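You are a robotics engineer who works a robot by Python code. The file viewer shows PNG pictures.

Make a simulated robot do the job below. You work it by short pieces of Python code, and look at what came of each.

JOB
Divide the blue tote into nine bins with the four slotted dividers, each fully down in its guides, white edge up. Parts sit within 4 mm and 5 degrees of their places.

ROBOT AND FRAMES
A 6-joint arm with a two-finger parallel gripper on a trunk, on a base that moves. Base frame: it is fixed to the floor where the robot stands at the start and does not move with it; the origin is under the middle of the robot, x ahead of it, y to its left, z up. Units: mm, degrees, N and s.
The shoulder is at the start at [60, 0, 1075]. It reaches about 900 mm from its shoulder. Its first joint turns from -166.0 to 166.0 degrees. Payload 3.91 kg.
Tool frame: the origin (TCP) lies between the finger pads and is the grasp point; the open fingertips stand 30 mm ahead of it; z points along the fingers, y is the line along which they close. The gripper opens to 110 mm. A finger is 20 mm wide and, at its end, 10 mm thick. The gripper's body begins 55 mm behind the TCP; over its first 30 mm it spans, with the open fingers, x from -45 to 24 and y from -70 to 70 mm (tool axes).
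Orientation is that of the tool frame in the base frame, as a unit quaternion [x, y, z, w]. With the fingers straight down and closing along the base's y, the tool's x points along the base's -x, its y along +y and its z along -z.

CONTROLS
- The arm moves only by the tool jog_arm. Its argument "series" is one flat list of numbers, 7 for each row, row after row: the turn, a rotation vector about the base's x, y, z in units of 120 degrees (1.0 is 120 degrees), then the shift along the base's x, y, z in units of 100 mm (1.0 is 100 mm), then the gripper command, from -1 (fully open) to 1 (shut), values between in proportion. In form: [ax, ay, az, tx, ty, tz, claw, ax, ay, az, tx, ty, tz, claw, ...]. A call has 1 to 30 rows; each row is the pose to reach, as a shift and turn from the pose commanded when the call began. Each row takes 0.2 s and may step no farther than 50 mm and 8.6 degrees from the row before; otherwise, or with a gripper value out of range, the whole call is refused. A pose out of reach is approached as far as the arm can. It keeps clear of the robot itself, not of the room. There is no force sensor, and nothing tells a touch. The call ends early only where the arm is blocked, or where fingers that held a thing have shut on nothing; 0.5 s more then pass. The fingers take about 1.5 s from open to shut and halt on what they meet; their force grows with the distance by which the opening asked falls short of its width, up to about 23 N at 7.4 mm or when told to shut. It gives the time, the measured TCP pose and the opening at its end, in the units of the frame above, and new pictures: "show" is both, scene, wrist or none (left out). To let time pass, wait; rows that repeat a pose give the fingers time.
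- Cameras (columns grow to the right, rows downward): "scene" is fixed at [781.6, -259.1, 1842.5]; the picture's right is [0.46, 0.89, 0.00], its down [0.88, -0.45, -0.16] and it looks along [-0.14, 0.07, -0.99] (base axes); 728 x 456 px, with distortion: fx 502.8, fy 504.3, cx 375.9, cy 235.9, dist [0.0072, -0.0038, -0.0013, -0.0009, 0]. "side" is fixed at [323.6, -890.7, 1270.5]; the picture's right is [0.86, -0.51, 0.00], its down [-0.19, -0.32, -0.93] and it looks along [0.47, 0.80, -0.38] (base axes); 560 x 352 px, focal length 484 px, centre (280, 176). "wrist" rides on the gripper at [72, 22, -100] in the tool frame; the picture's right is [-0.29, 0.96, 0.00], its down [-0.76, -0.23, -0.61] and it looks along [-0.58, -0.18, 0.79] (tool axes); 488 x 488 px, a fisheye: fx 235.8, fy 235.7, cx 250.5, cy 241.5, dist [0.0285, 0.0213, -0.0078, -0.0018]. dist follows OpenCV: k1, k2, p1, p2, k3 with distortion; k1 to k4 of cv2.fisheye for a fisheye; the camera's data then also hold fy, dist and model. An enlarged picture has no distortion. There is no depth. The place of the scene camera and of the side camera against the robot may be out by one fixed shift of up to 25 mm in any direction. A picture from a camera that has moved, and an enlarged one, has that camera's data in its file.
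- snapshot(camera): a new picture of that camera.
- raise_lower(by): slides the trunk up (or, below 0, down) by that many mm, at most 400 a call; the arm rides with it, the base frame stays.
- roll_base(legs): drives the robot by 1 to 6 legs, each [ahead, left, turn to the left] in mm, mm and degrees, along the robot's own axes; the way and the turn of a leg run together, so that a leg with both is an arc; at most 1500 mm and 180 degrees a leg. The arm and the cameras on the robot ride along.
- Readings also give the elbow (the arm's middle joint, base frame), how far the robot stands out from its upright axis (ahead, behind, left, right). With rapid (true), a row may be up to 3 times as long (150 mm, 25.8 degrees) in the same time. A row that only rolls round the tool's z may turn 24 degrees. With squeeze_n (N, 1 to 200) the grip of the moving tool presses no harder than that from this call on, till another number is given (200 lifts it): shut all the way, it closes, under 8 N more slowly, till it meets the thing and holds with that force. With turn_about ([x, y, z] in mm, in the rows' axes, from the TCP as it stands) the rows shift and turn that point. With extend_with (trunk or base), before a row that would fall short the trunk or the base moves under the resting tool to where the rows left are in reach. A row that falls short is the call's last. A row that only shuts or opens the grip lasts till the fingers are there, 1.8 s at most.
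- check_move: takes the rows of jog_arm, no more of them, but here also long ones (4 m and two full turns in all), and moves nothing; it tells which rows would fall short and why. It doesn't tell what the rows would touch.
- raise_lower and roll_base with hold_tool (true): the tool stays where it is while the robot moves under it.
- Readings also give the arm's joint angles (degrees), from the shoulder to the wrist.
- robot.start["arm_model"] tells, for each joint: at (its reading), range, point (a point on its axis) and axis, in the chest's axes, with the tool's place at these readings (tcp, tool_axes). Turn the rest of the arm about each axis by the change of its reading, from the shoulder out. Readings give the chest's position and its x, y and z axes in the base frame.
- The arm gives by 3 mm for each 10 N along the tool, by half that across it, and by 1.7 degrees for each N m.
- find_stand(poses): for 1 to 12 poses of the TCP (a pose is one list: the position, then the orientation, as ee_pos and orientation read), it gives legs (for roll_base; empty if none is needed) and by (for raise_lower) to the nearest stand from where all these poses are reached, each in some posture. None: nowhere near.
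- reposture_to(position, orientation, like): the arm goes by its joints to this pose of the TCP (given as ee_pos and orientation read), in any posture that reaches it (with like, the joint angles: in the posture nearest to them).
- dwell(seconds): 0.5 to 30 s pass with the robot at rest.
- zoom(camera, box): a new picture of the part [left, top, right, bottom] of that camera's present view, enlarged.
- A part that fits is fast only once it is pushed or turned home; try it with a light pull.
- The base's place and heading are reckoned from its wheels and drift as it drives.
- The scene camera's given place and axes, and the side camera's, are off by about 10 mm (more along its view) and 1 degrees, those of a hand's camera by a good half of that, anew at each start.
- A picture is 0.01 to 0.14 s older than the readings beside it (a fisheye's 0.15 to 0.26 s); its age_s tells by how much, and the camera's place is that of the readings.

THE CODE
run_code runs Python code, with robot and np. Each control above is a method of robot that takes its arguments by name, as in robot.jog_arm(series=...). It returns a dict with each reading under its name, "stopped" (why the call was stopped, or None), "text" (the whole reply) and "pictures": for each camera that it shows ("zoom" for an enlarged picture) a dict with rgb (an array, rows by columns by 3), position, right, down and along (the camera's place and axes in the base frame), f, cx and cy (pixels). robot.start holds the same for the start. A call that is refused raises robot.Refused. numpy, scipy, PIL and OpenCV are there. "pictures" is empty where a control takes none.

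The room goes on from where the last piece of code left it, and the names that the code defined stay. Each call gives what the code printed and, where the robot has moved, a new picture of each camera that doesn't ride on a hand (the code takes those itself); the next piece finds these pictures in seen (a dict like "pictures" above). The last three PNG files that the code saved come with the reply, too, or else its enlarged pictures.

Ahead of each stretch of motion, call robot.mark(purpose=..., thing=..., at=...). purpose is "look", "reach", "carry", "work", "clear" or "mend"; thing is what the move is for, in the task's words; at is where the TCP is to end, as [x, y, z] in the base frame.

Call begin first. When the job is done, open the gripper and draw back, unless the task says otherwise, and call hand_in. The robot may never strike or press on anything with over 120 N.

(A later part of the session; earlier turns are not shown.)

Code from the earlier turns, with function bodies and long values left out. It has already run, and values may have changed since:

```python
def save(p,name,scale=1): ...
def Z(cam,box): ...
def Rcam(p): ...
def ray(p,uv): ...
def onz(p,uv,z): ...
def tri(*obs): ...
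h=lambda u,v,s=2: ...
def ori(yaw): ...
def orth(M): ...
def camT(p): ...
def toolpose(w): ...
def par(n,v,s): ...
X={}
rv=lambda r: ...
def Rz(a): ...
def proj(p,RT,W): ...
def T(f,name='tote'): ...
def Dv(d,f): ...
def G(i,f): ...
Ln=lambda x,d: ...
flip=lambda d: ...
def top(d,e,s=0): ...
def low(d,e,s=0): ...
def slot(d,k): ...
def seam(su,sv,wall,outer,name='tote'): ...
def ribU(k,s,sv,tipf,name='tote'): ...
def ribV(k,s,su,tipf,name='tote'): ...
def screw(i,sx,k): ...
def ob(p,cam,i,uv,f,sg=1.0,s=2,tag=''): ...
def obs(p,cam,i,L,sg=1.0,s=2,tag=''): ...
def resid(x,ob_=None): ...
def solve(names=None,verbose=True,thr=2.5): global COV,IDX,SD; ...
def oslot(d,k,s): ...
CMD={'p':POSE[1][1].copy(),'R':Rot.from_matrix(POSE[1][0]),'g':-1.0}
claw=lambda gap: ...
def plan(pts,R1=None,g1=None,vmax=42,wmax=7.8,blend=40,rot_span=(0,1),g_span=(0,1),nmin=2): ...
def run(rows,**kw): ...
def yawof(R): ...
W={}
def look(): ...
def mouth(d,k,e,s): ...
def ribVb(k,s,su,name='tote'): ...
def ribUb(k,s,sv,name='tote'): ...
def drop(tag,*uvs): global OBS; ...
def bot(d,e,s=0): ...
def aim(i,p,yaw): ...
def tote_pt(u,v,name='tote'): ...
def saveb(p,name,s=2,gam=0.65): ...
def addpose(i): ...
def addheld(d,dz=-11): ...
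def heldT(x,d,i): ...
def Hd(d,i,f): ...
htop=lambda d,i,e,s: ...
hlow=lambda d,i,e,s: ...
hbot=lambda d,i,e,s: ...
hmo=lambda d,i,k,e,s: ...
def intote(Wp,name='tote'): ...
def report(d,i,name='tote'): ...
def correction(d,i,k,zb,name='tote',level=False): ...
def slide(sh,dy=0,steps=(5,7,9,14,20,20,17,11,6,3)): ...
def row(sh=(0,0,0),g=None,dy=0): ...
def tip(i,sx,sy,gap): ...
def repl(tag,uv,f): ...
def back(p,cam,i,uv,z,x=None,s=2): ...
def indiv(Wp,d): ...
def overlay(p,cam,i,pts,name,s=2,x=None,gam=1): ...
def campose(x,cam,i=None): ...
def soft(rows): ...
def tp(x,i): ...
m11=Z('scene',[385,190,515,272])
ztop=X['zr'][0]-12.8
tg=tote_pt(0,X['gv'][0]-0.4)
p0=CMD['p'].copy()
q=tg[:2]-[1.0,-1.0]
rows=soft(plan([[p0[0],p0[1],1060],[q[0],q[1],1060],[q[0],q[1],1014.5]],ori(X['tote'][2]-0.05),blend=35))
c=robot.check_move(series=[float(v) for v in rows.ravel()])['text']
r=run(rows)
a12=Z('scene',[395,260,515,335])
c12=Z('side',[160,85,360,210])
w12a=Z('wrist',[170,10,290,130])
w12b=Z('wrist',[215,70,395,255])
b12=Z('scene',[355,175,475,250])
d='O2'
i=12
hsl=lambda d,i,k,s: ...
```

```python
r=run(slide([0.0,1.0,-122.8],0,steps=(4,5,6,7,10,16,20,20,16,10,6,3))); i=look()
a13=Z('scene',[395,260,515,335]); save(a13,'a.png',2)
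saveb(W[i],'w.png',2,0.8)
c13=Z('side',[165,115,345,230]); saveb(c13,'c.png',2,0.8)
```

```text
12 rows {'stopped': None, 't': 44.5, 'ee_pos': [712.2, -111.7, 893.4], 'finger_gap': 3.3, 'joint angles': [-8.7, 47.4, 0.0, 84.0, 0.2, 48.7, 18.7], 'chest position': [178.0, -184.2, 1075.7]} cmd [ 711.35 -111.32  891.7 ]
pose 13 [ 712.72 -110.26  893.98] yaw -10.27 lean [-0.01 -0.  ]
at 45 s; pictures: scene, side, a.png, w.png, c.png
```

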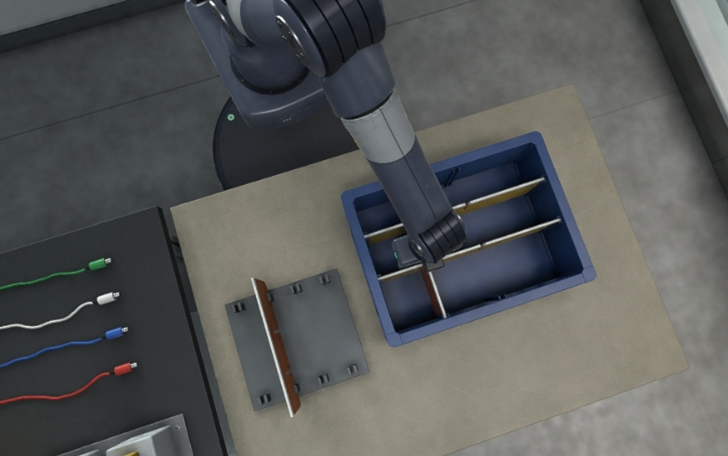

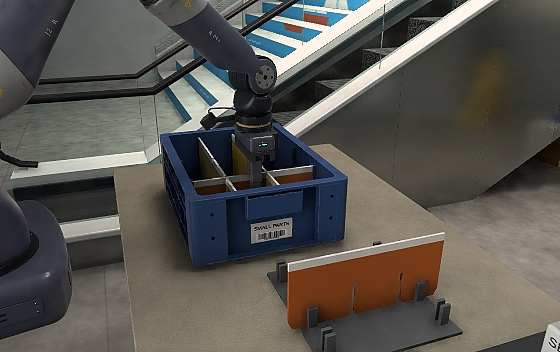

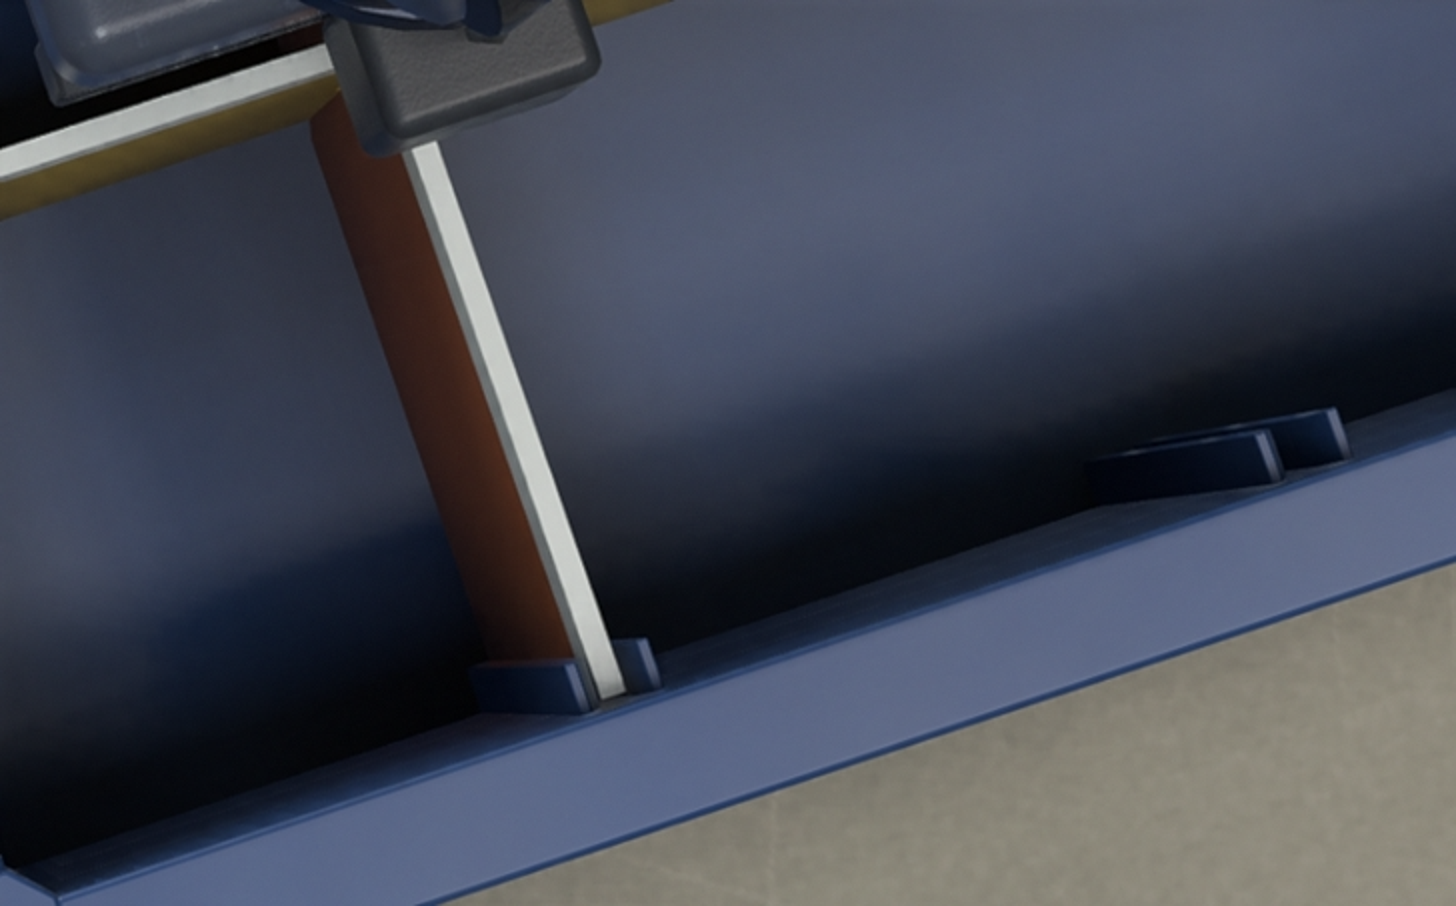

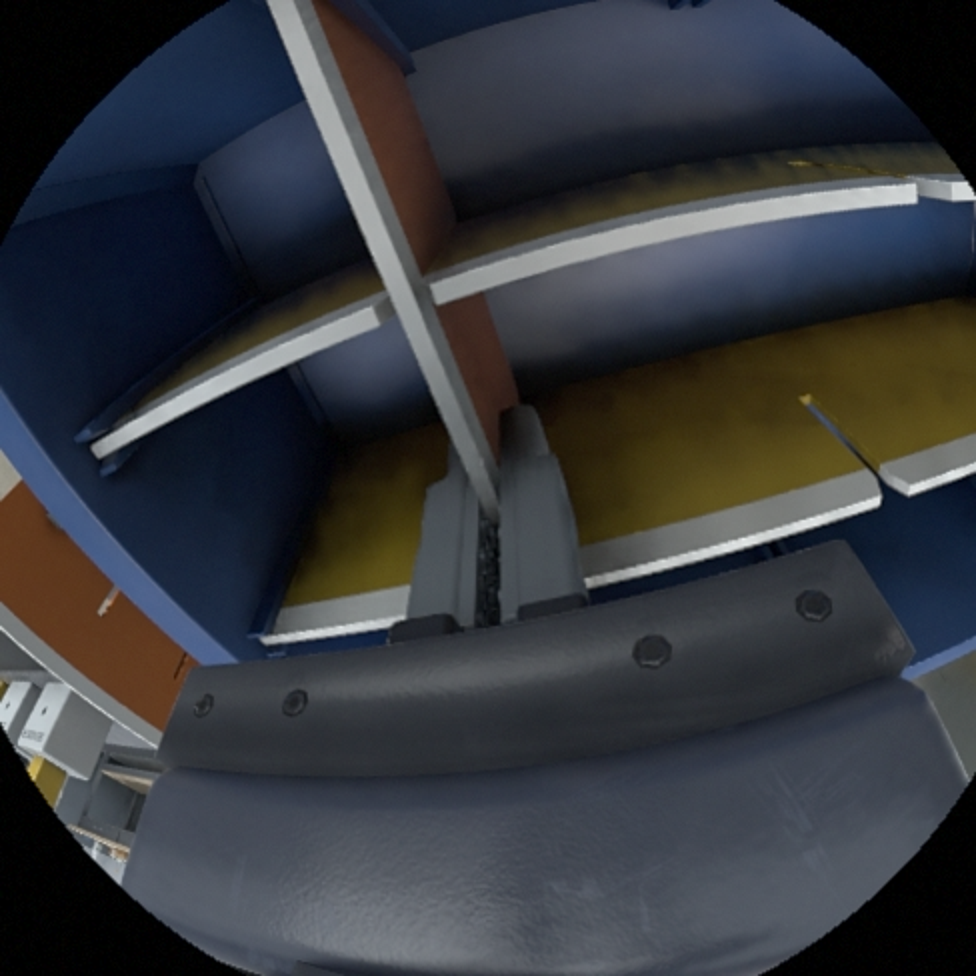

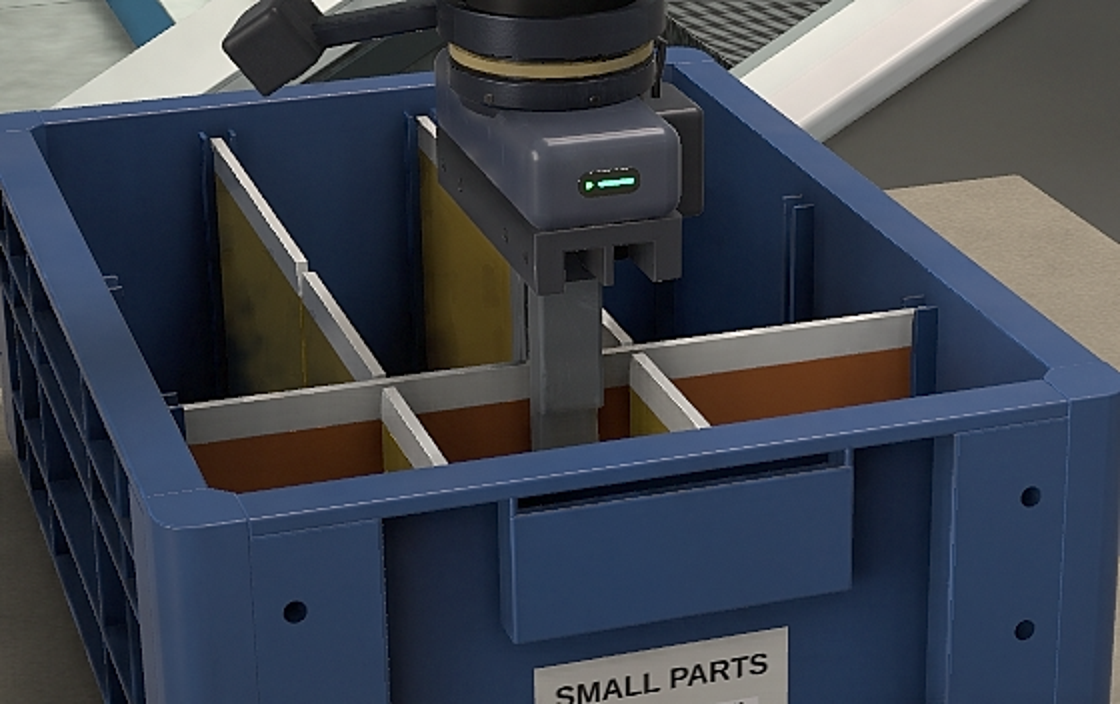

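```python
p=CMD['p'].copy()
robot.mark(purpose='clear',thing='first short (orange) slotted divider',at=[p[0],p[1],965])
g=claw(30); up=plan([[p[0],p[1],965]]); up[:,6]=g
r=run(np.vstack([row(g=g),up]))
t=np.r_[X['O1'][:2]-[0.4,-2.7],886.5]
robot.mark(purpose='reach',thing='second short (orange) slotted divider',at=list(t))
rows=soft(plan([[p[0],p[1]-15,995],[t[0],t[1],995],t],ori(X['O1'][2]-180),blend=45))
c=robot.check_move(series=[float(v) for v in rows.ravel()])['text']; print(c); assert 'every row' in c
r=run(rows); i=look()
w14a=Z('wrist',[190,180,330,320]); save(w14a,'a.png',2)
c14=Z('side',[275,165,465,285]); saveb(c14,'c.png',2,0.8)
m14=Z('scene',[385,190,515,272]); save(m14,'b.png',2)
```

```text
5 rows {'stopped': None, 't': 46.4, 'ee_pos': [711.7, -112.9, 963.3], 'finger_gap': 30.3, 'joint angles': [-8.6, 39.9, 0.0, 82.1, 0.1, 58.1, 18.7], 'chest position': [178.4, -184.2, 1075.5]} cmd [ 711.35 -111.32  965.  ]
every row is in reach
13 rows {'stopped': None, 't': 50.0, 'ee_pos': [733.4, -434.9, 887.1], 'finger_gap': 30.3, 'joint angles': [26.6, 57.0, 0.0, 65.5, 0.1, 57.6, -16.4], 'chest position': [178.0, -185.2, 1075.1]} cmd [ 733.14 -433.21  886.5 ]
pose 14 [ 735.15 -432.63  886.53] yaw -10.23 lean [0.05 0.05]
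at 50 s; pictures: scene, side, a.png, c.png, b.png
```

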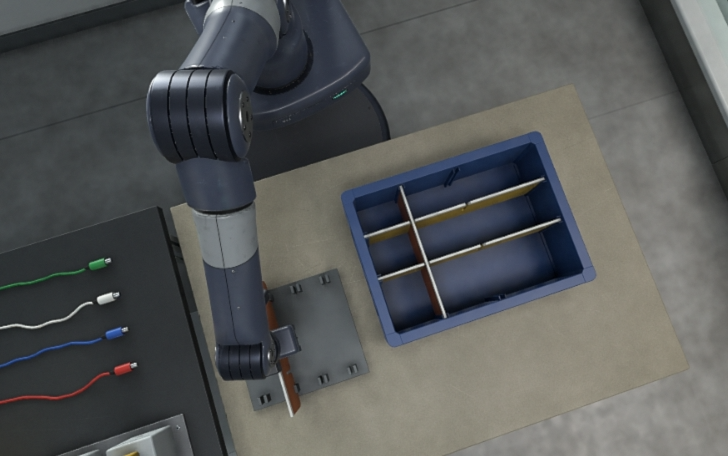

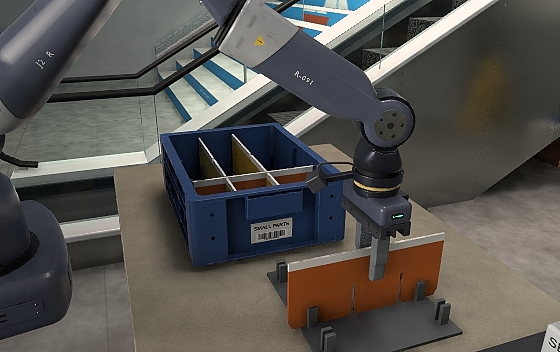

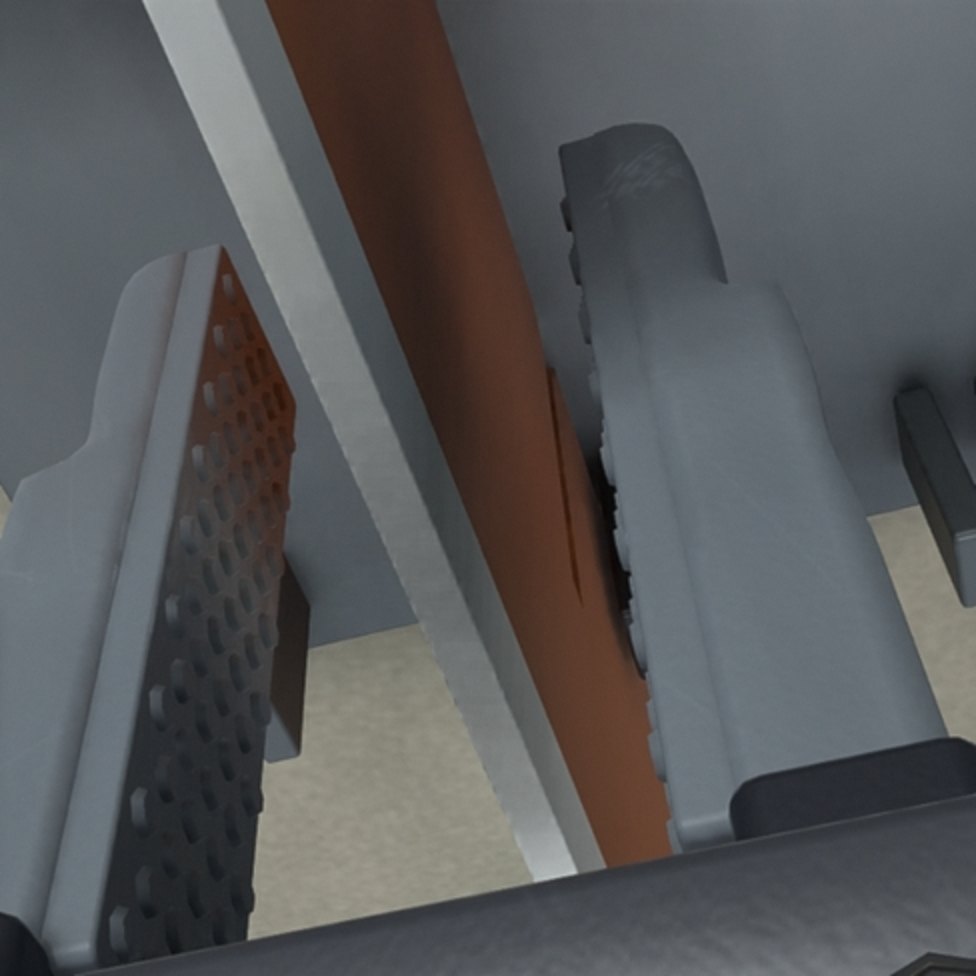

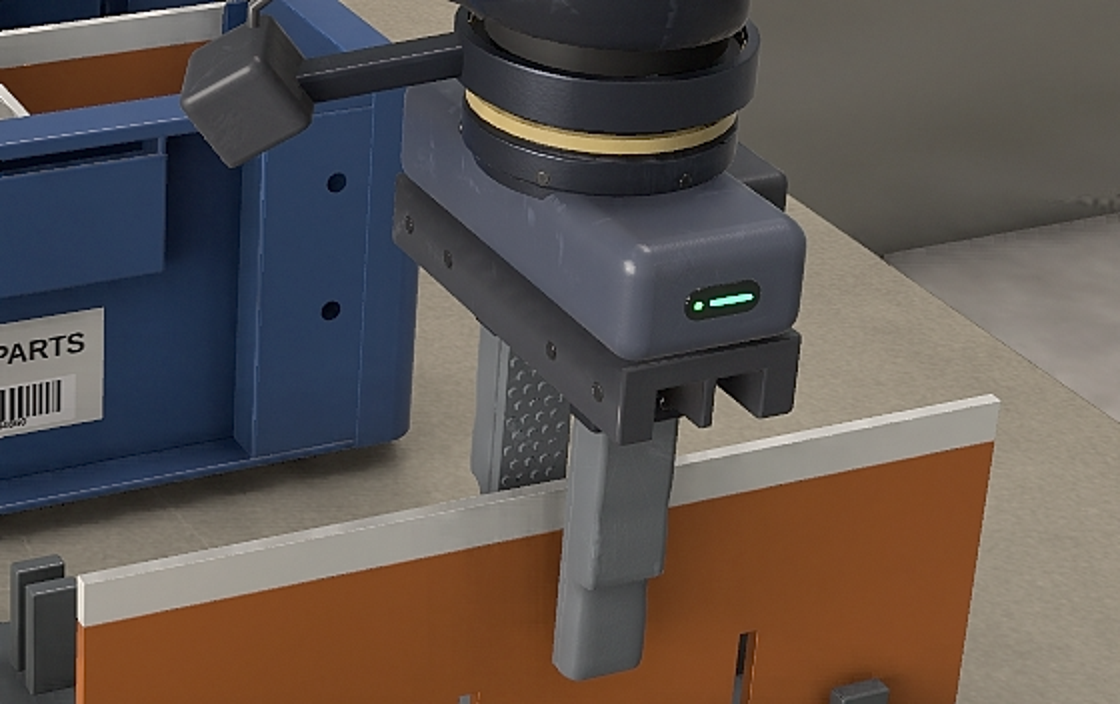

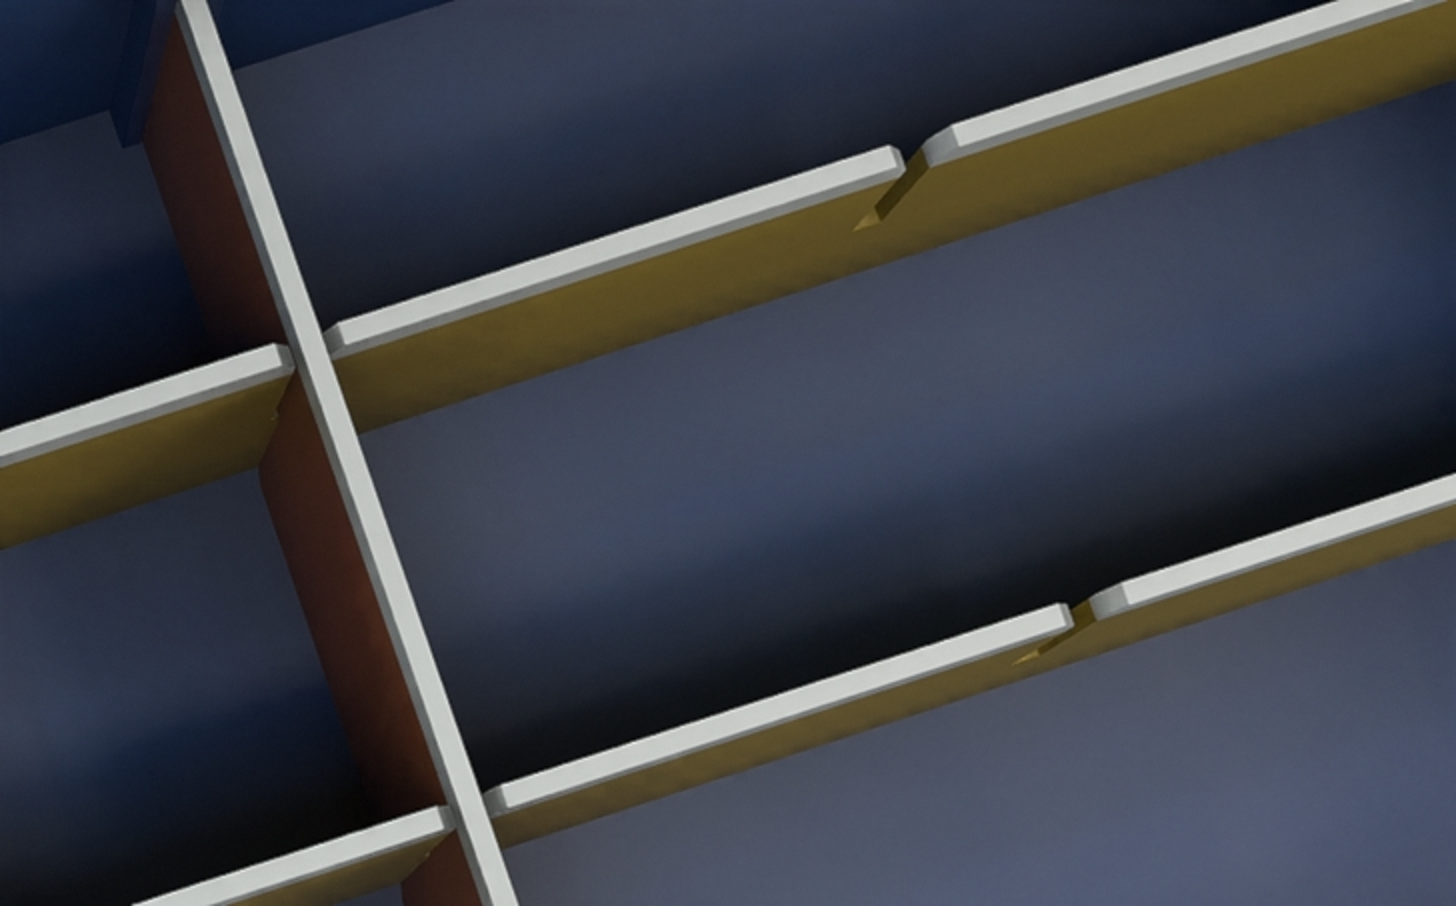

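```python
addpose(14); i=14
obs(c14,'side',None,[((409,224),screw(i,1,2)),((448,259),screw(i,1,1)),((552,350),screw(i,1,-1)),((598,391),screw(i,1,-2)),((996,395),top('O1',1)),((81,577),top('O1',-1))],tag='c14')
solve(verbose=['tote','pn14','O1'],thr=2.5)
R,p=tp(X,14); off=R.T@(np.r_[X['O1'][:2],X['zt']]-p); print(p,yawof(R),'O1 centre in tool',off)
tg=tote_pt(-off[0],X['gv'][1]-0.4); print(tg)
p0=CMD['p'].copy(); q=np.r_[tg[:2]-[0.5,-1.4],1014.5]
turn=X['tote'][2]+180+0.1-yawof(CMD['R']); print(turn)
dw=np.r_[0,0,0,4,7,[8.5]*19,6,3,0,0,0,0]; a=np.cumsum(dw)/dw.sum()*turn
z=np.r_[902,934,972,1008,1036,1052,1059,[1060]*16,1059,1056,1050,1040,1028,1018.5,1014.5]
s=np.clip((np.arange(30)-3)/22,0,1); s=s*s*(3-2*s)
rows=np.array([[0,0,a[k]/120,*((q[:2]-p0[:2])*s[k]/100),(z[k]-p0[2])/100,1] for k in range(30)])
print(np.c_[rows[:,2]*120,rows[:,3:6]*100+p0])
c=robot.check_move(series=[float(v) for v in rows.ravel()])['text']; print(c); assert 'every row' in c
r=run([row(g=1)]); assert 2<r['finger_gap']<5
robot.mark(purpose='carry',thing='second short (orange) slotted divider',at=[tg[0],tg[1],893])
r=run(rows); i=look()
a15=Z('scene',[450,240,570,315]); save(a15,'a.png',2)
save(W[i],'w.png',2)
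c15=Z('side',[150,70,340,190]); saveb(c15,'c.png',2,0.8)
```

```text
rms 0.46690780127520964
tote [727.48 -29.36 -10.23] +- [0.39 0.54 0.09]
pn14 [ 0.12 -0.09  0.11  0.01  0.    0.02] +- [0.57 0.62 0.5  0.11 0.12 0.12]
O1 [ 733.53 -435.9   169.72] +- [0.57 0.53 0.12]
[ 735.17 -434.84  886.67] -10.18510895328993 O1 centre in tool [  1.42  -1.32 -11.66]
[730.49  -4.72 918.25]
180.14276070156296
[[   0.    733.14 -433.21  902.  ]
 [   0.    733.14 -433.21  934.  ]
 [   0.    733.14 -433.21  972.  ]
 [   3.97  733.14 -433.21 1008.  ]
 [  10.92  733.13 -430.63 1036.  ]
 [  19.35  733.07 -423.2  1052.  ]
 [  27.79  732.98 -411.41 1059.  ]
 [  36.23  732.87 -395.75 1060.  ]
 [  44.66  732.73 -376.69 1060.  ]
 [  53.1   732.57 -354.73 1060.  ]
 [  61.54  732.39 -330.34 1060.  ]
 [  69.97  732.2  -304.02 1060.  ]
 [  78.41  731.99 -276.24 1060.  ]
 [  86.85  731.78 -247.5  1060.  ]
 [  95.28  731.57 -218.27 1060.  ]
 [ 103.72  731.35 -189.04 1060.  ]
 [ 112.15  731.14 -160.29 1060.  ]
 [ 120.59  730.94 -132.51 1060.  ]
 [ 129.03  730.74 -106.19 1060.  ]
 [ 137.46  730.56  -81.8  1060.  ]
 [ 145.9   730.4   -59.84 1060.  ]
 [ 154.34  730.26  -40.79 1060.  ]
 [ 162.77  730.15  -25.12 1060.  ]
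 [ 171.21  730.06  -13.33 1059.  ]
 [ 177.17  730.01   -5.9  1056.  ]
 [ 180.14  729.99   -3.32 1050.  ]
 [ 180.14  729.99   -3.32 1040.  ]
 [ 180.14  729.99   -3.32 1028.  ]
 [ 180.14  729.99   -3.32 1018.5 ]
 [ 180.14  729.99   -3.32 1014.5 ]]
every row is in reach
1 rows {'stopped': None, 't': 50.9, 'ee_pos': [734.1, -434.5, 886.0], 'finger_gap': 3.3, 'joint angles': [26.6, 57.0, 0.0, 65.6, 0.0, 57.5, -16.5], 'chest position': [178.0, -185.2, 1075.1]} cmd [ 733.14 -433.21  886.5 ]
30 rows {'stopped': None, 't': 58.1, 'ee_pos': [730.9, -4.9, 1013.2], 'finger_gap': 3.3, 'joint angles': [-20.0, 41.8, 0.0, 68.8, 0.2, 69.3, -149.9], 'chest position': [178.8, -184.2, 1074.8]} cmd [ 729.99   -3.32 1014.5 ]
pose 15 [ 731.3    -5.84 1014.63] yaw 169.70 lean [-0.1   0.21]
at 58 s; pictures: scene, side, a.png, w.png, c.png
```

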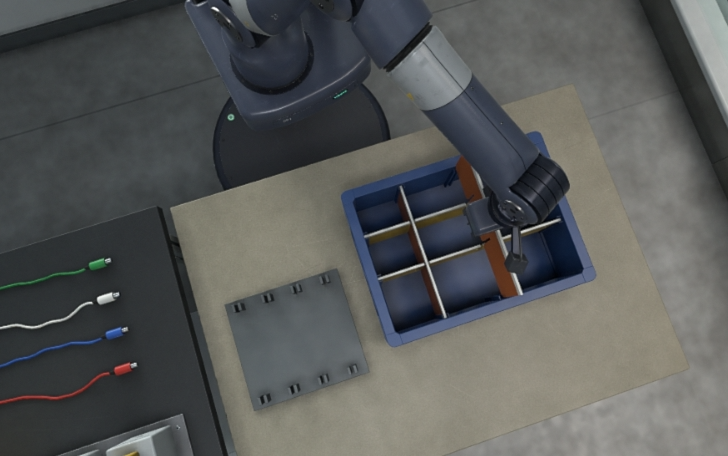

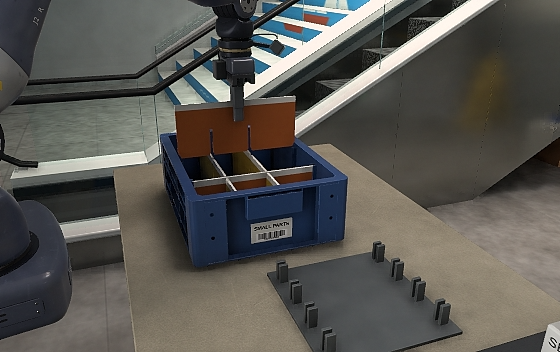

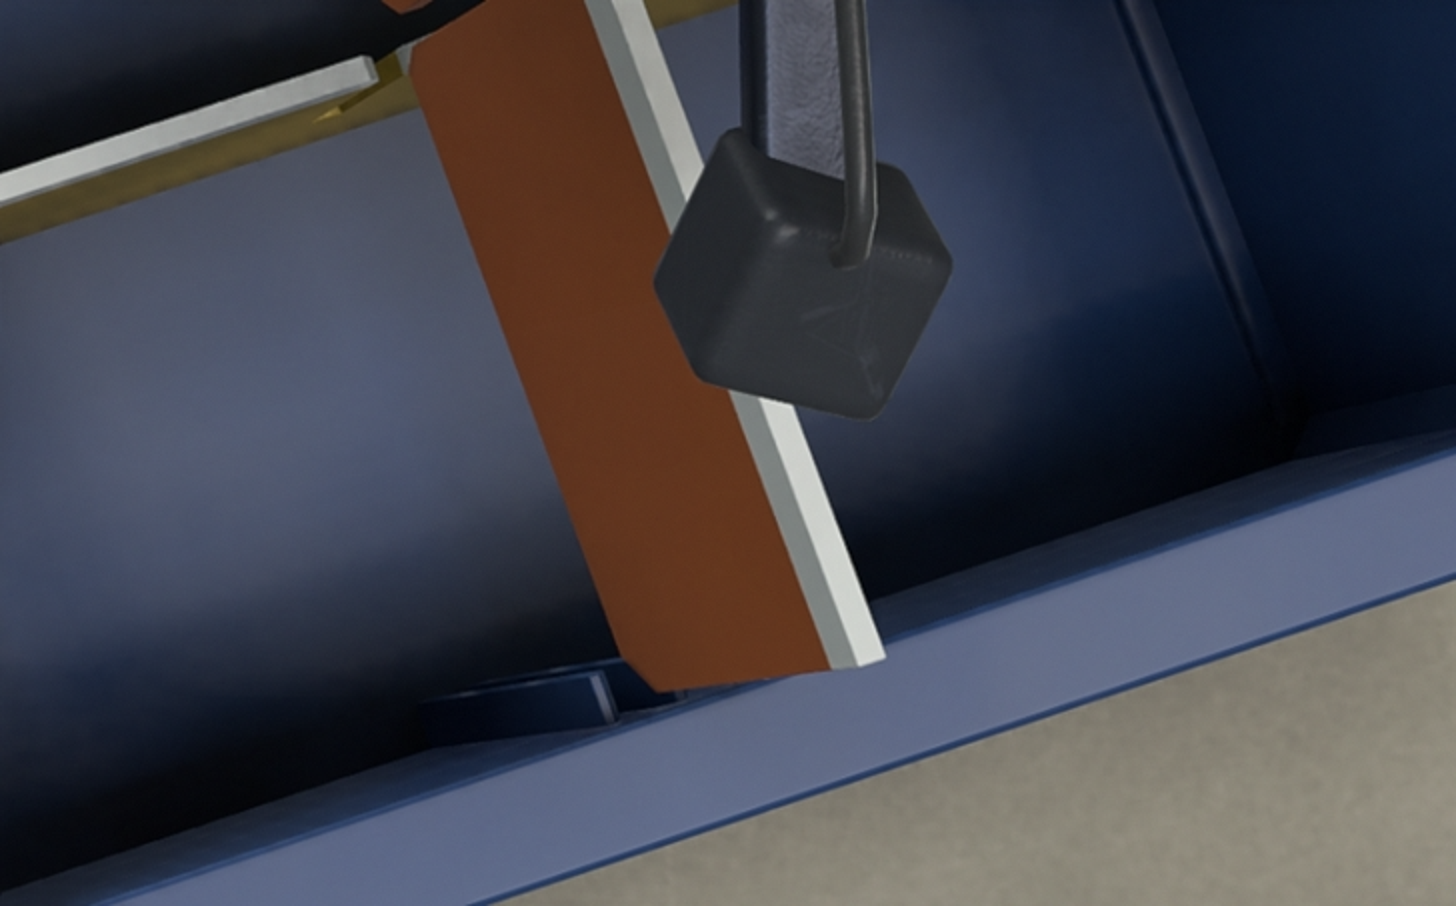

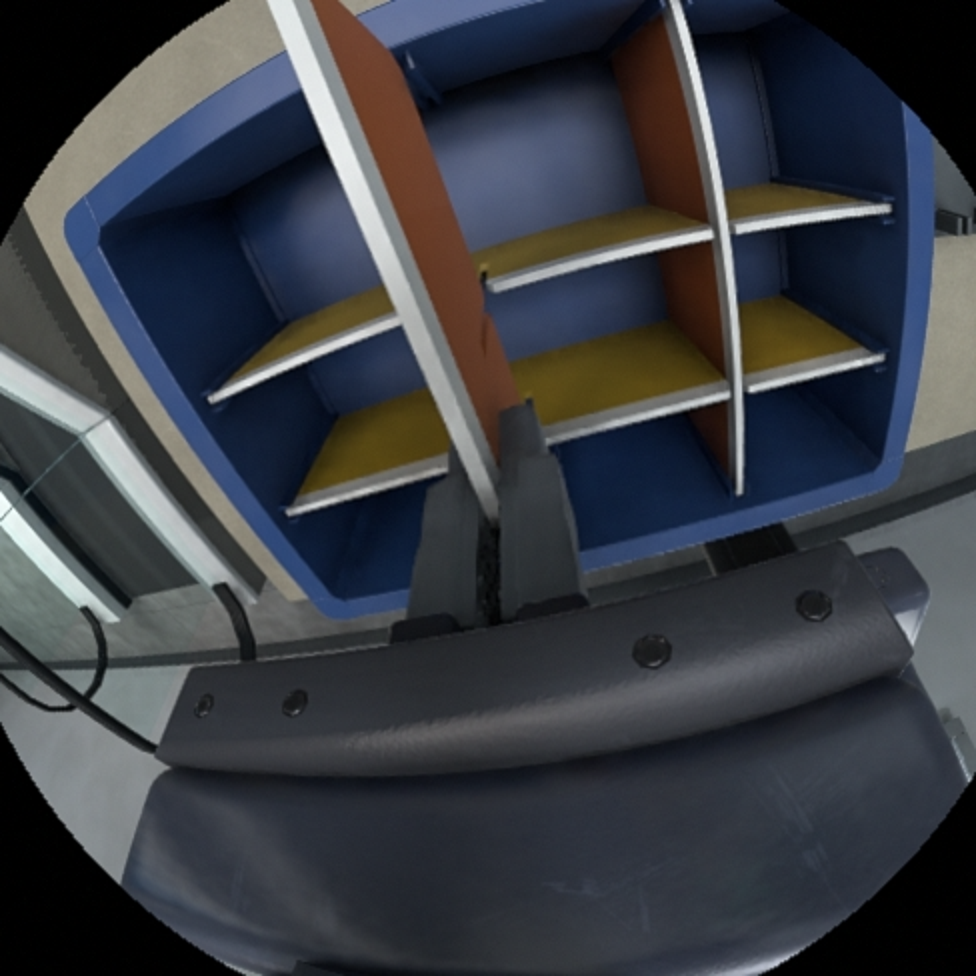

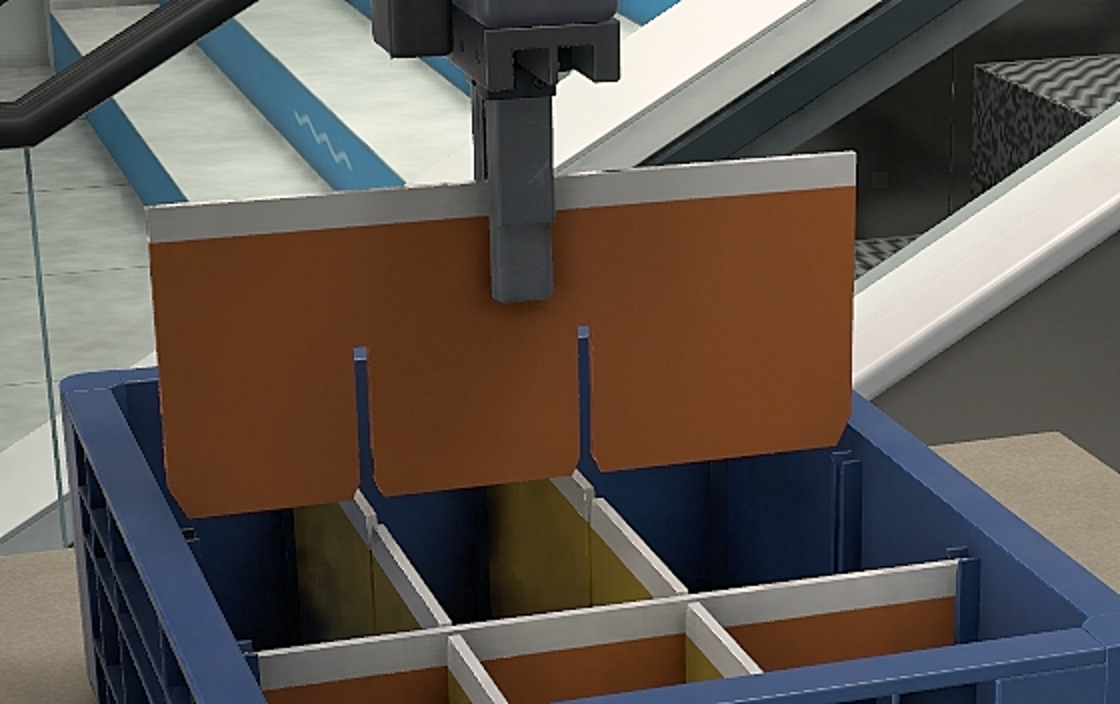

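```python
b15=Z('scene',[410,140,530,215]); save(b15,'a.png',2)
w15a=Z('wrist',[170,10,290,130]); saveb(w15a,'b.png')
```

```text
at 58 s; pictures: a.png, b.png
```

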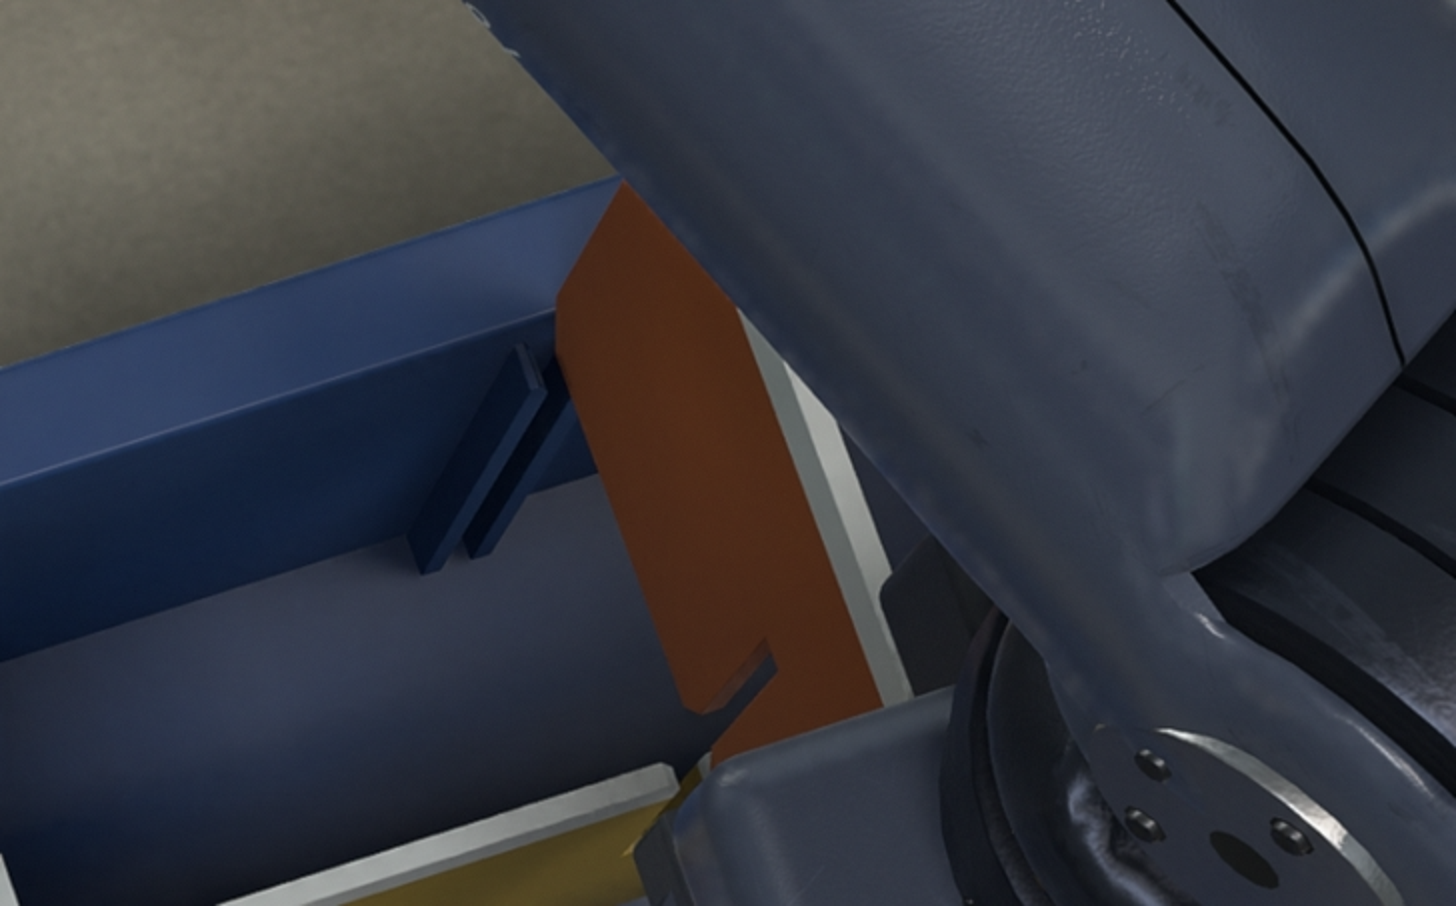

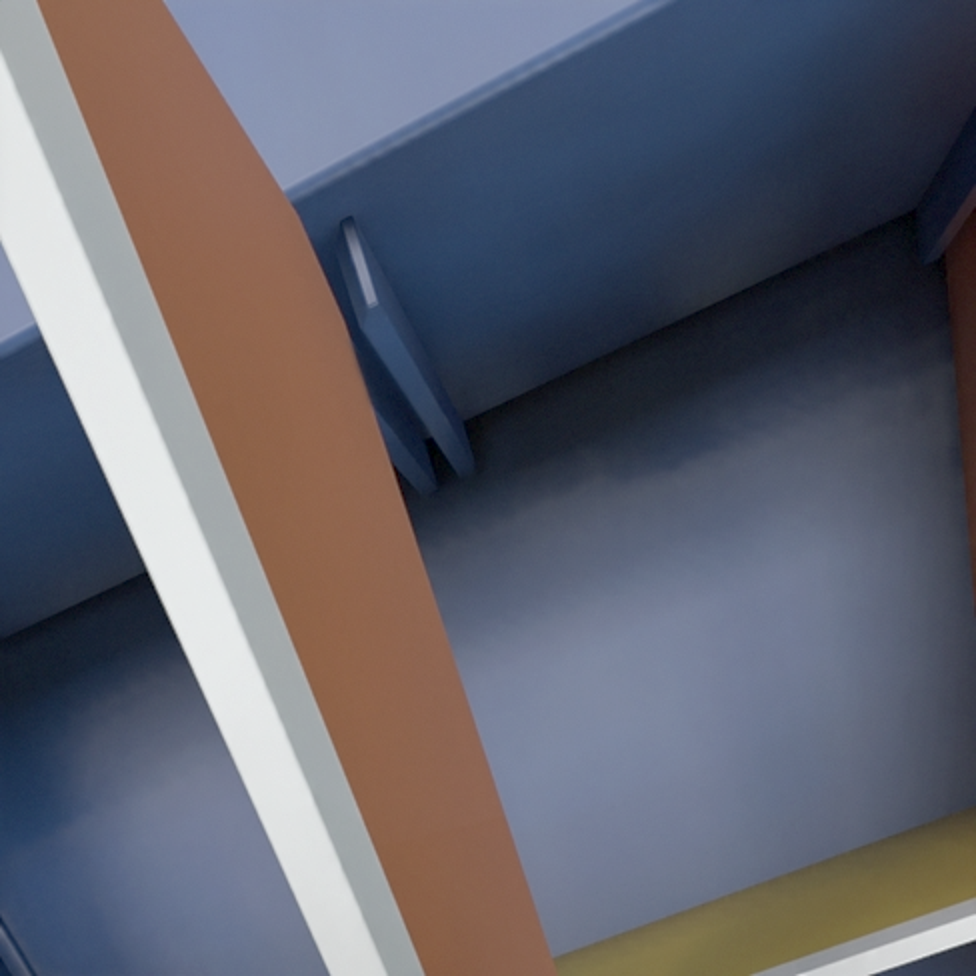

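```python
addpose(15); d='O1'; addheld(d,-11.6); i=15; par('lag15',[0,0,0],[0.4,0.4,1.0])
obs(a15,'scene',None,[((859,666),htop(d,i,1,-1)),((886,657),htop(d,i,1,1)),((658,692),hlow(d,i,1,-1)),((621,655),hbot(d,i,1,-1)),((595,673),ribV(1,-1,1,1)),((611,721),ribV(1,-1,1,0))],tag='a15')
obs(b15,'scene',None,[((556,298),hlow(d,i,-1,-1)),((556,351),hbot(d,i,-1,-1)),((771,654),hsl(d,i,0,-1)),((522,344),ribV(1,-1,-1,0)),((537,388),ribV(1,-1,-1,1)),((429,572),ribVb(1,-1,-1)),((480,556),ribVb(1,1,-1))],tag='b15')
obs(c15,'side',None,[((147,209),htop(d,i,-1,-1)),((856,152),htop(d,i,1,-1)),((170,490),hlow(d,i,-1,-1)),((189,518),hbot(d,i,-1,-1)),((851,417),hlow(d,i,1,-1)),((835,445),hbot(d,i,1,-1)),((361,347),hsl(d,i,0,-1)),((585,326),hsl(d,i,1,-1))],tag='c15')
obs(w15a,'wrist',i,[((348,220),ribV(1,-1,1,0)),((373,305),ribV(1,-1,1,1)),((467,475),ribVb(1,-1,1)),((429,493),ribVb(1,1,1))],1.5,tag='w15a')
solve(verbose=['tote','zr','hO1','pn15','lag15','so','Lo'],thr=2); report(d,i); sh,dy=correction(d,i,1,X['fz'][0])
print([intote(hsl(d,i,k,0)(X)) for k in (0,1)],tp(X,15)[1])
```

```text
rms 0.4714740695612942
  out w12a [290. 213.] [1.33 2.38]
tote [727.74 -29.08 -10.26] +- [0.36 0.45 0.08]
zr [918.26] +- [0.98]
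hO1 [ -0.2    0.32 -11.55   0.05  -0.12  -0.07] +- [0.66 0.38 1.01 0.17 0.17 0.14]
pn15 [-0.75 -0.57 -0.14 -0.01  0.    0.04] +- [0.69 0.65 0.76 0.1  0.11 0.11]
lag15 [-0.11  0.16 -0.21] +- [0.39 0.36 0.96]
so [-57.83  23.79] +- [0.24 0.3 ]
Lo [128.53] +- [0.19]
end -1 top [-130.28   24.14  108.37] low [-130.72   24.52    7.27] bot [-124.77   24.57   -3.44]
end 1 top [126.77  24.53 107.25] low [126.33  24.91   6.15] bot [120.29  24.94  -4.51]
guides u [-58.16  24.06] v [-84.92  25.17] walls [129.41] [180.52] gz [-10.39] floor [-124.38]
shift [   2.28    0.01 -120.4 ] turn -0.09
[array([-59.82,  24.46,  52.31]), array([21.79, 24.58, 51.96])] [ 730.59   -4.5  1014.52]
at 58 s; pictures: none, as the robot has not moved
```

```python
r=run(slide([2.0,-0.15,-122.8],0,steps=(3,4,6,7,10,16,20,20,17,11,6,3))); i=look()
a16=Z('scene',[450,240,570,315]); save(a16,'a.png',2)
saveb(W[i],'w.png',2,0.8)
c16=Z('side',[165,115,345,230]); saveb(c16,'c.png',2,0.8)
```

```text
12 rows {'stopped': None, 't': 60.8, 'ee_pos': [732.9, -3.2, 894.1], 'finger_gap': 3.3, 'joint angles': [-20.0, 52.6, 0.0, 73.1, 0.1, 54.0, -150.0], 'chest position': [178.5, -184.2, 1075.0]} cmd [731.99  -3.47 891.7 ]
pose 16 [732.83  -6.39 893.89] yaw 169.76 lean [0.05 0.28]
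at 61 s; pictures: scene, side, a.png, w.png, c.png
```

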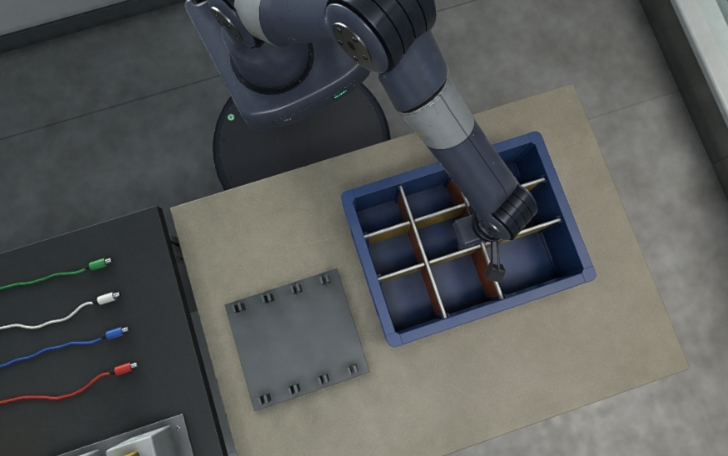

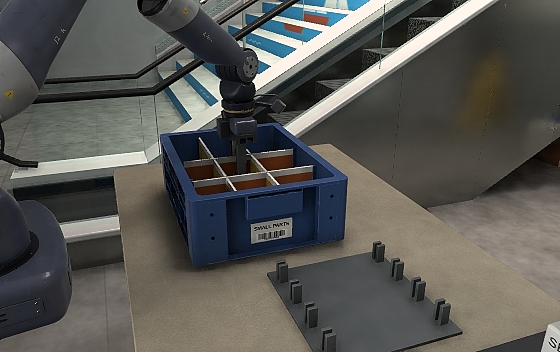

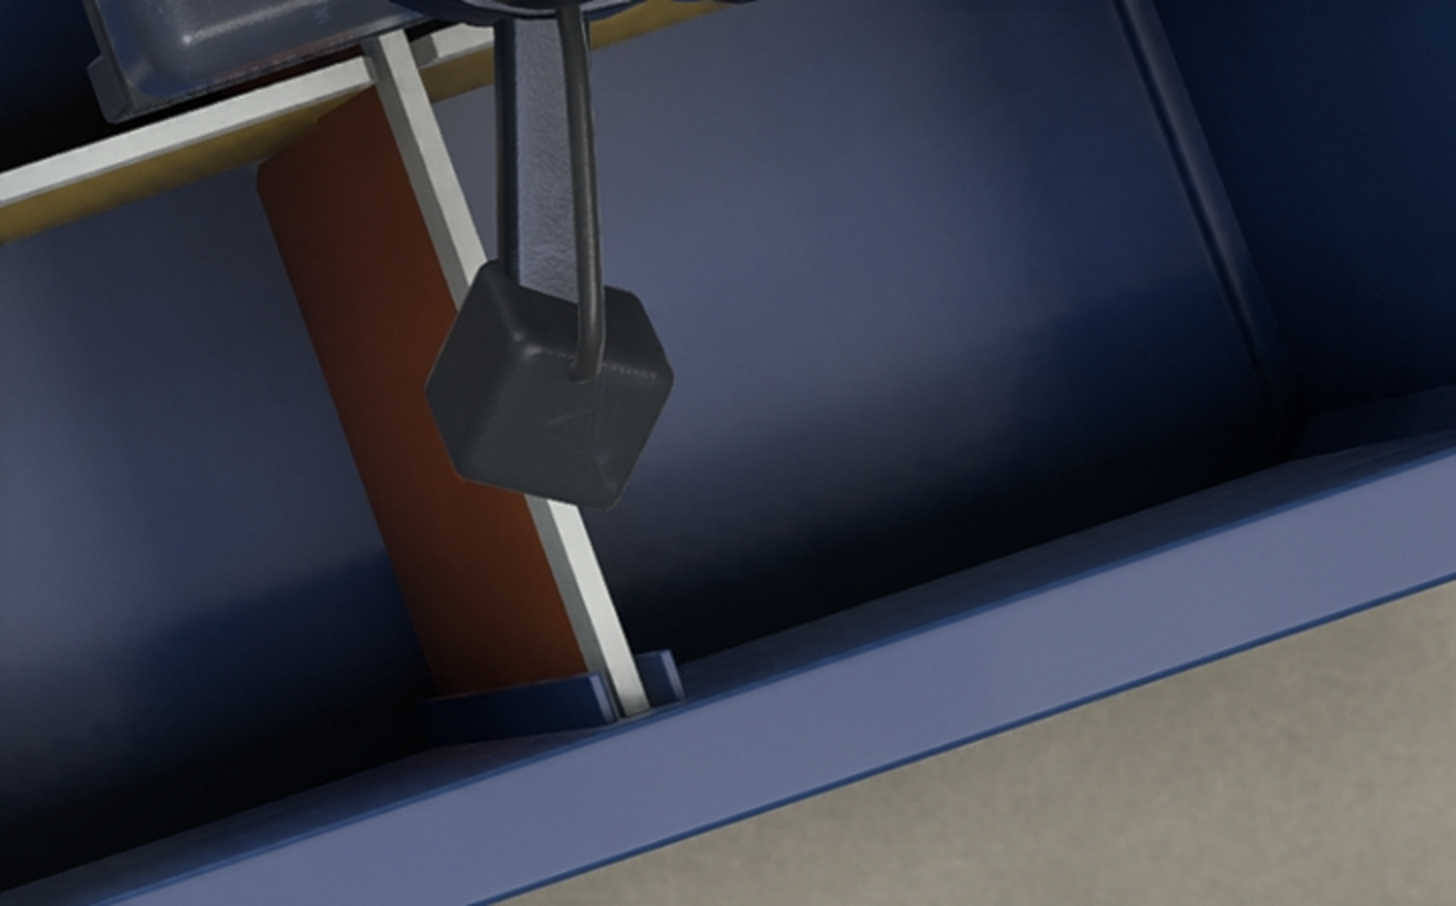

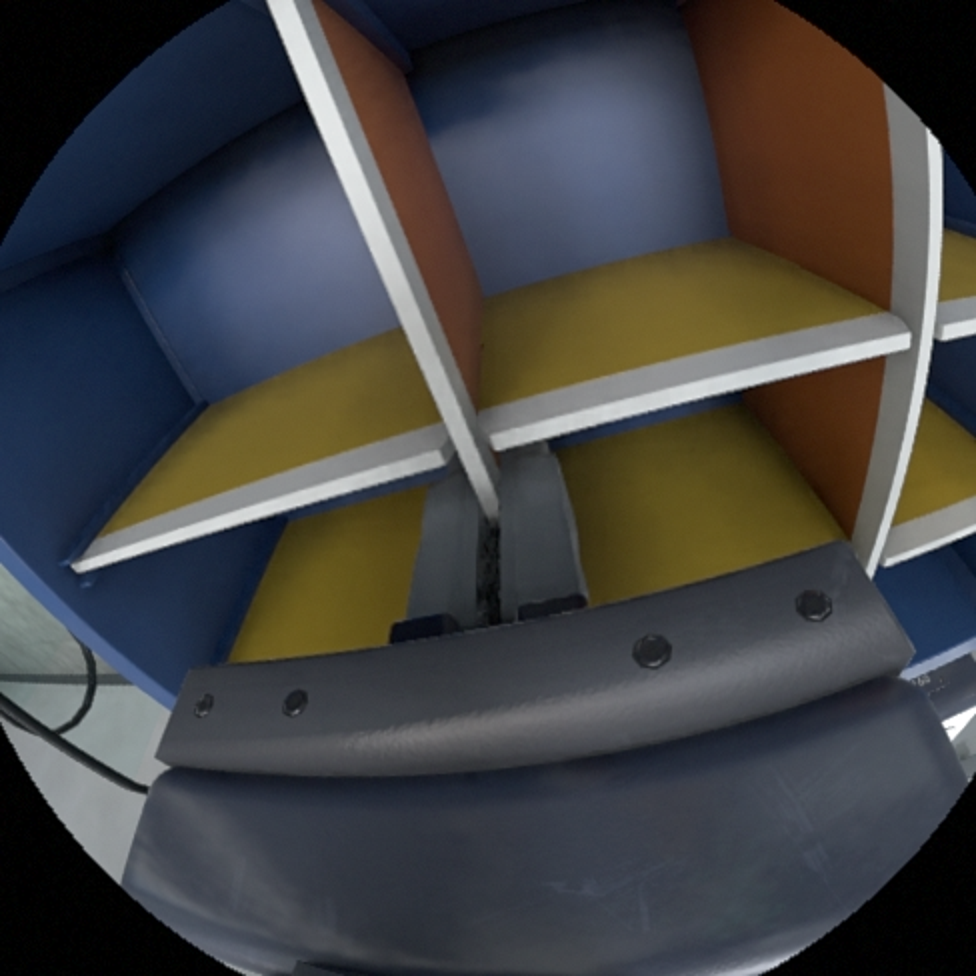

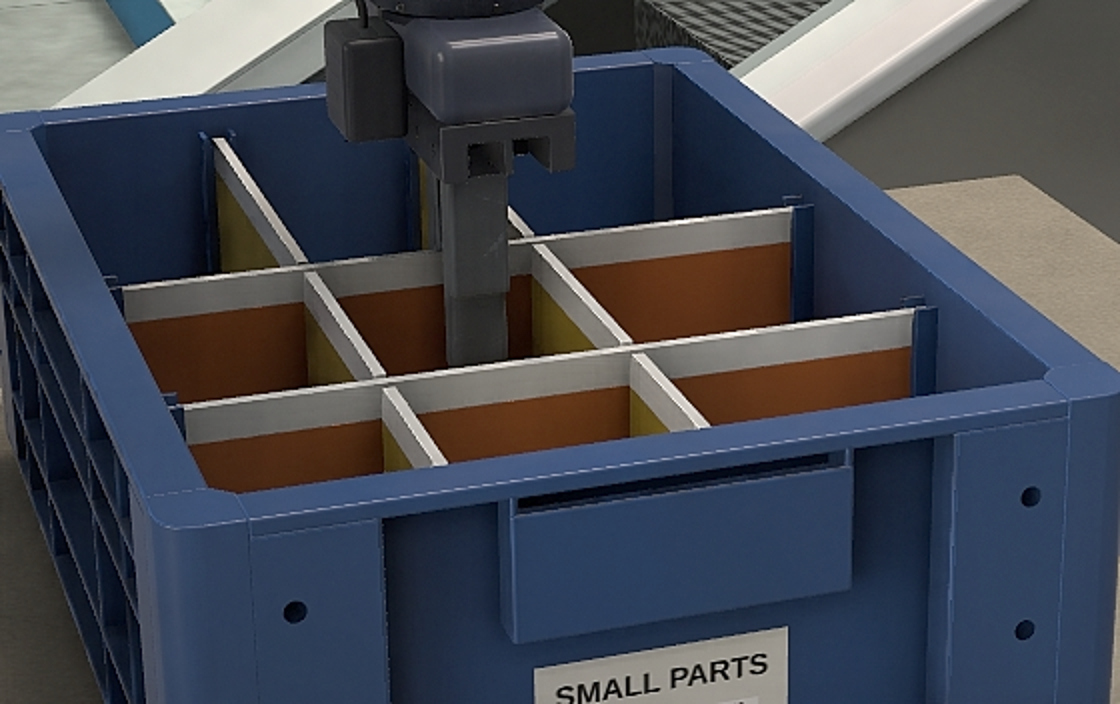

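```python
p=CMD['p'].copy(); t=[545,-72,1090]
robot.mark(purpose='clear',thing='second short (orange) slotted divider',at=t)
g=claw(30); up=plan([[p[0],p[1],1020],t],blend=45)
zz=up[:,5]*100+p[2]; up[:,6]=g+(-1-g)*np.clip((zz-975)/80,0,1)
rows=np.vstack([row(g=g),up])
c=robot.check_move(series=[float(v) for v in rows.ravel()])['text']; print(c); assert 'every row' in c
r=run(rows)
f1=Z('scene',[335,125,605,350]); save(f1,'a.png',2)
f2=Z('side',[165,115,345,230]); saveb(f2,'c.png',2,0.8)
```

```text
every row is in reach
11 rows {'stopped': None, 't': 64.6, 'ee_pos': [546.6, -72.0, 1087.7], 'finger_gap': 109.9, 'joint angles': [-20.0, 8.4, 0.0, 102.1, -0.1, 69.4, -149.8], 'chest position': [177.1, -184.2, 1074.6]} cmd [ 545.  -72. 1090.]
at 65 s; pictures: scene, side, a.png, c.png
```

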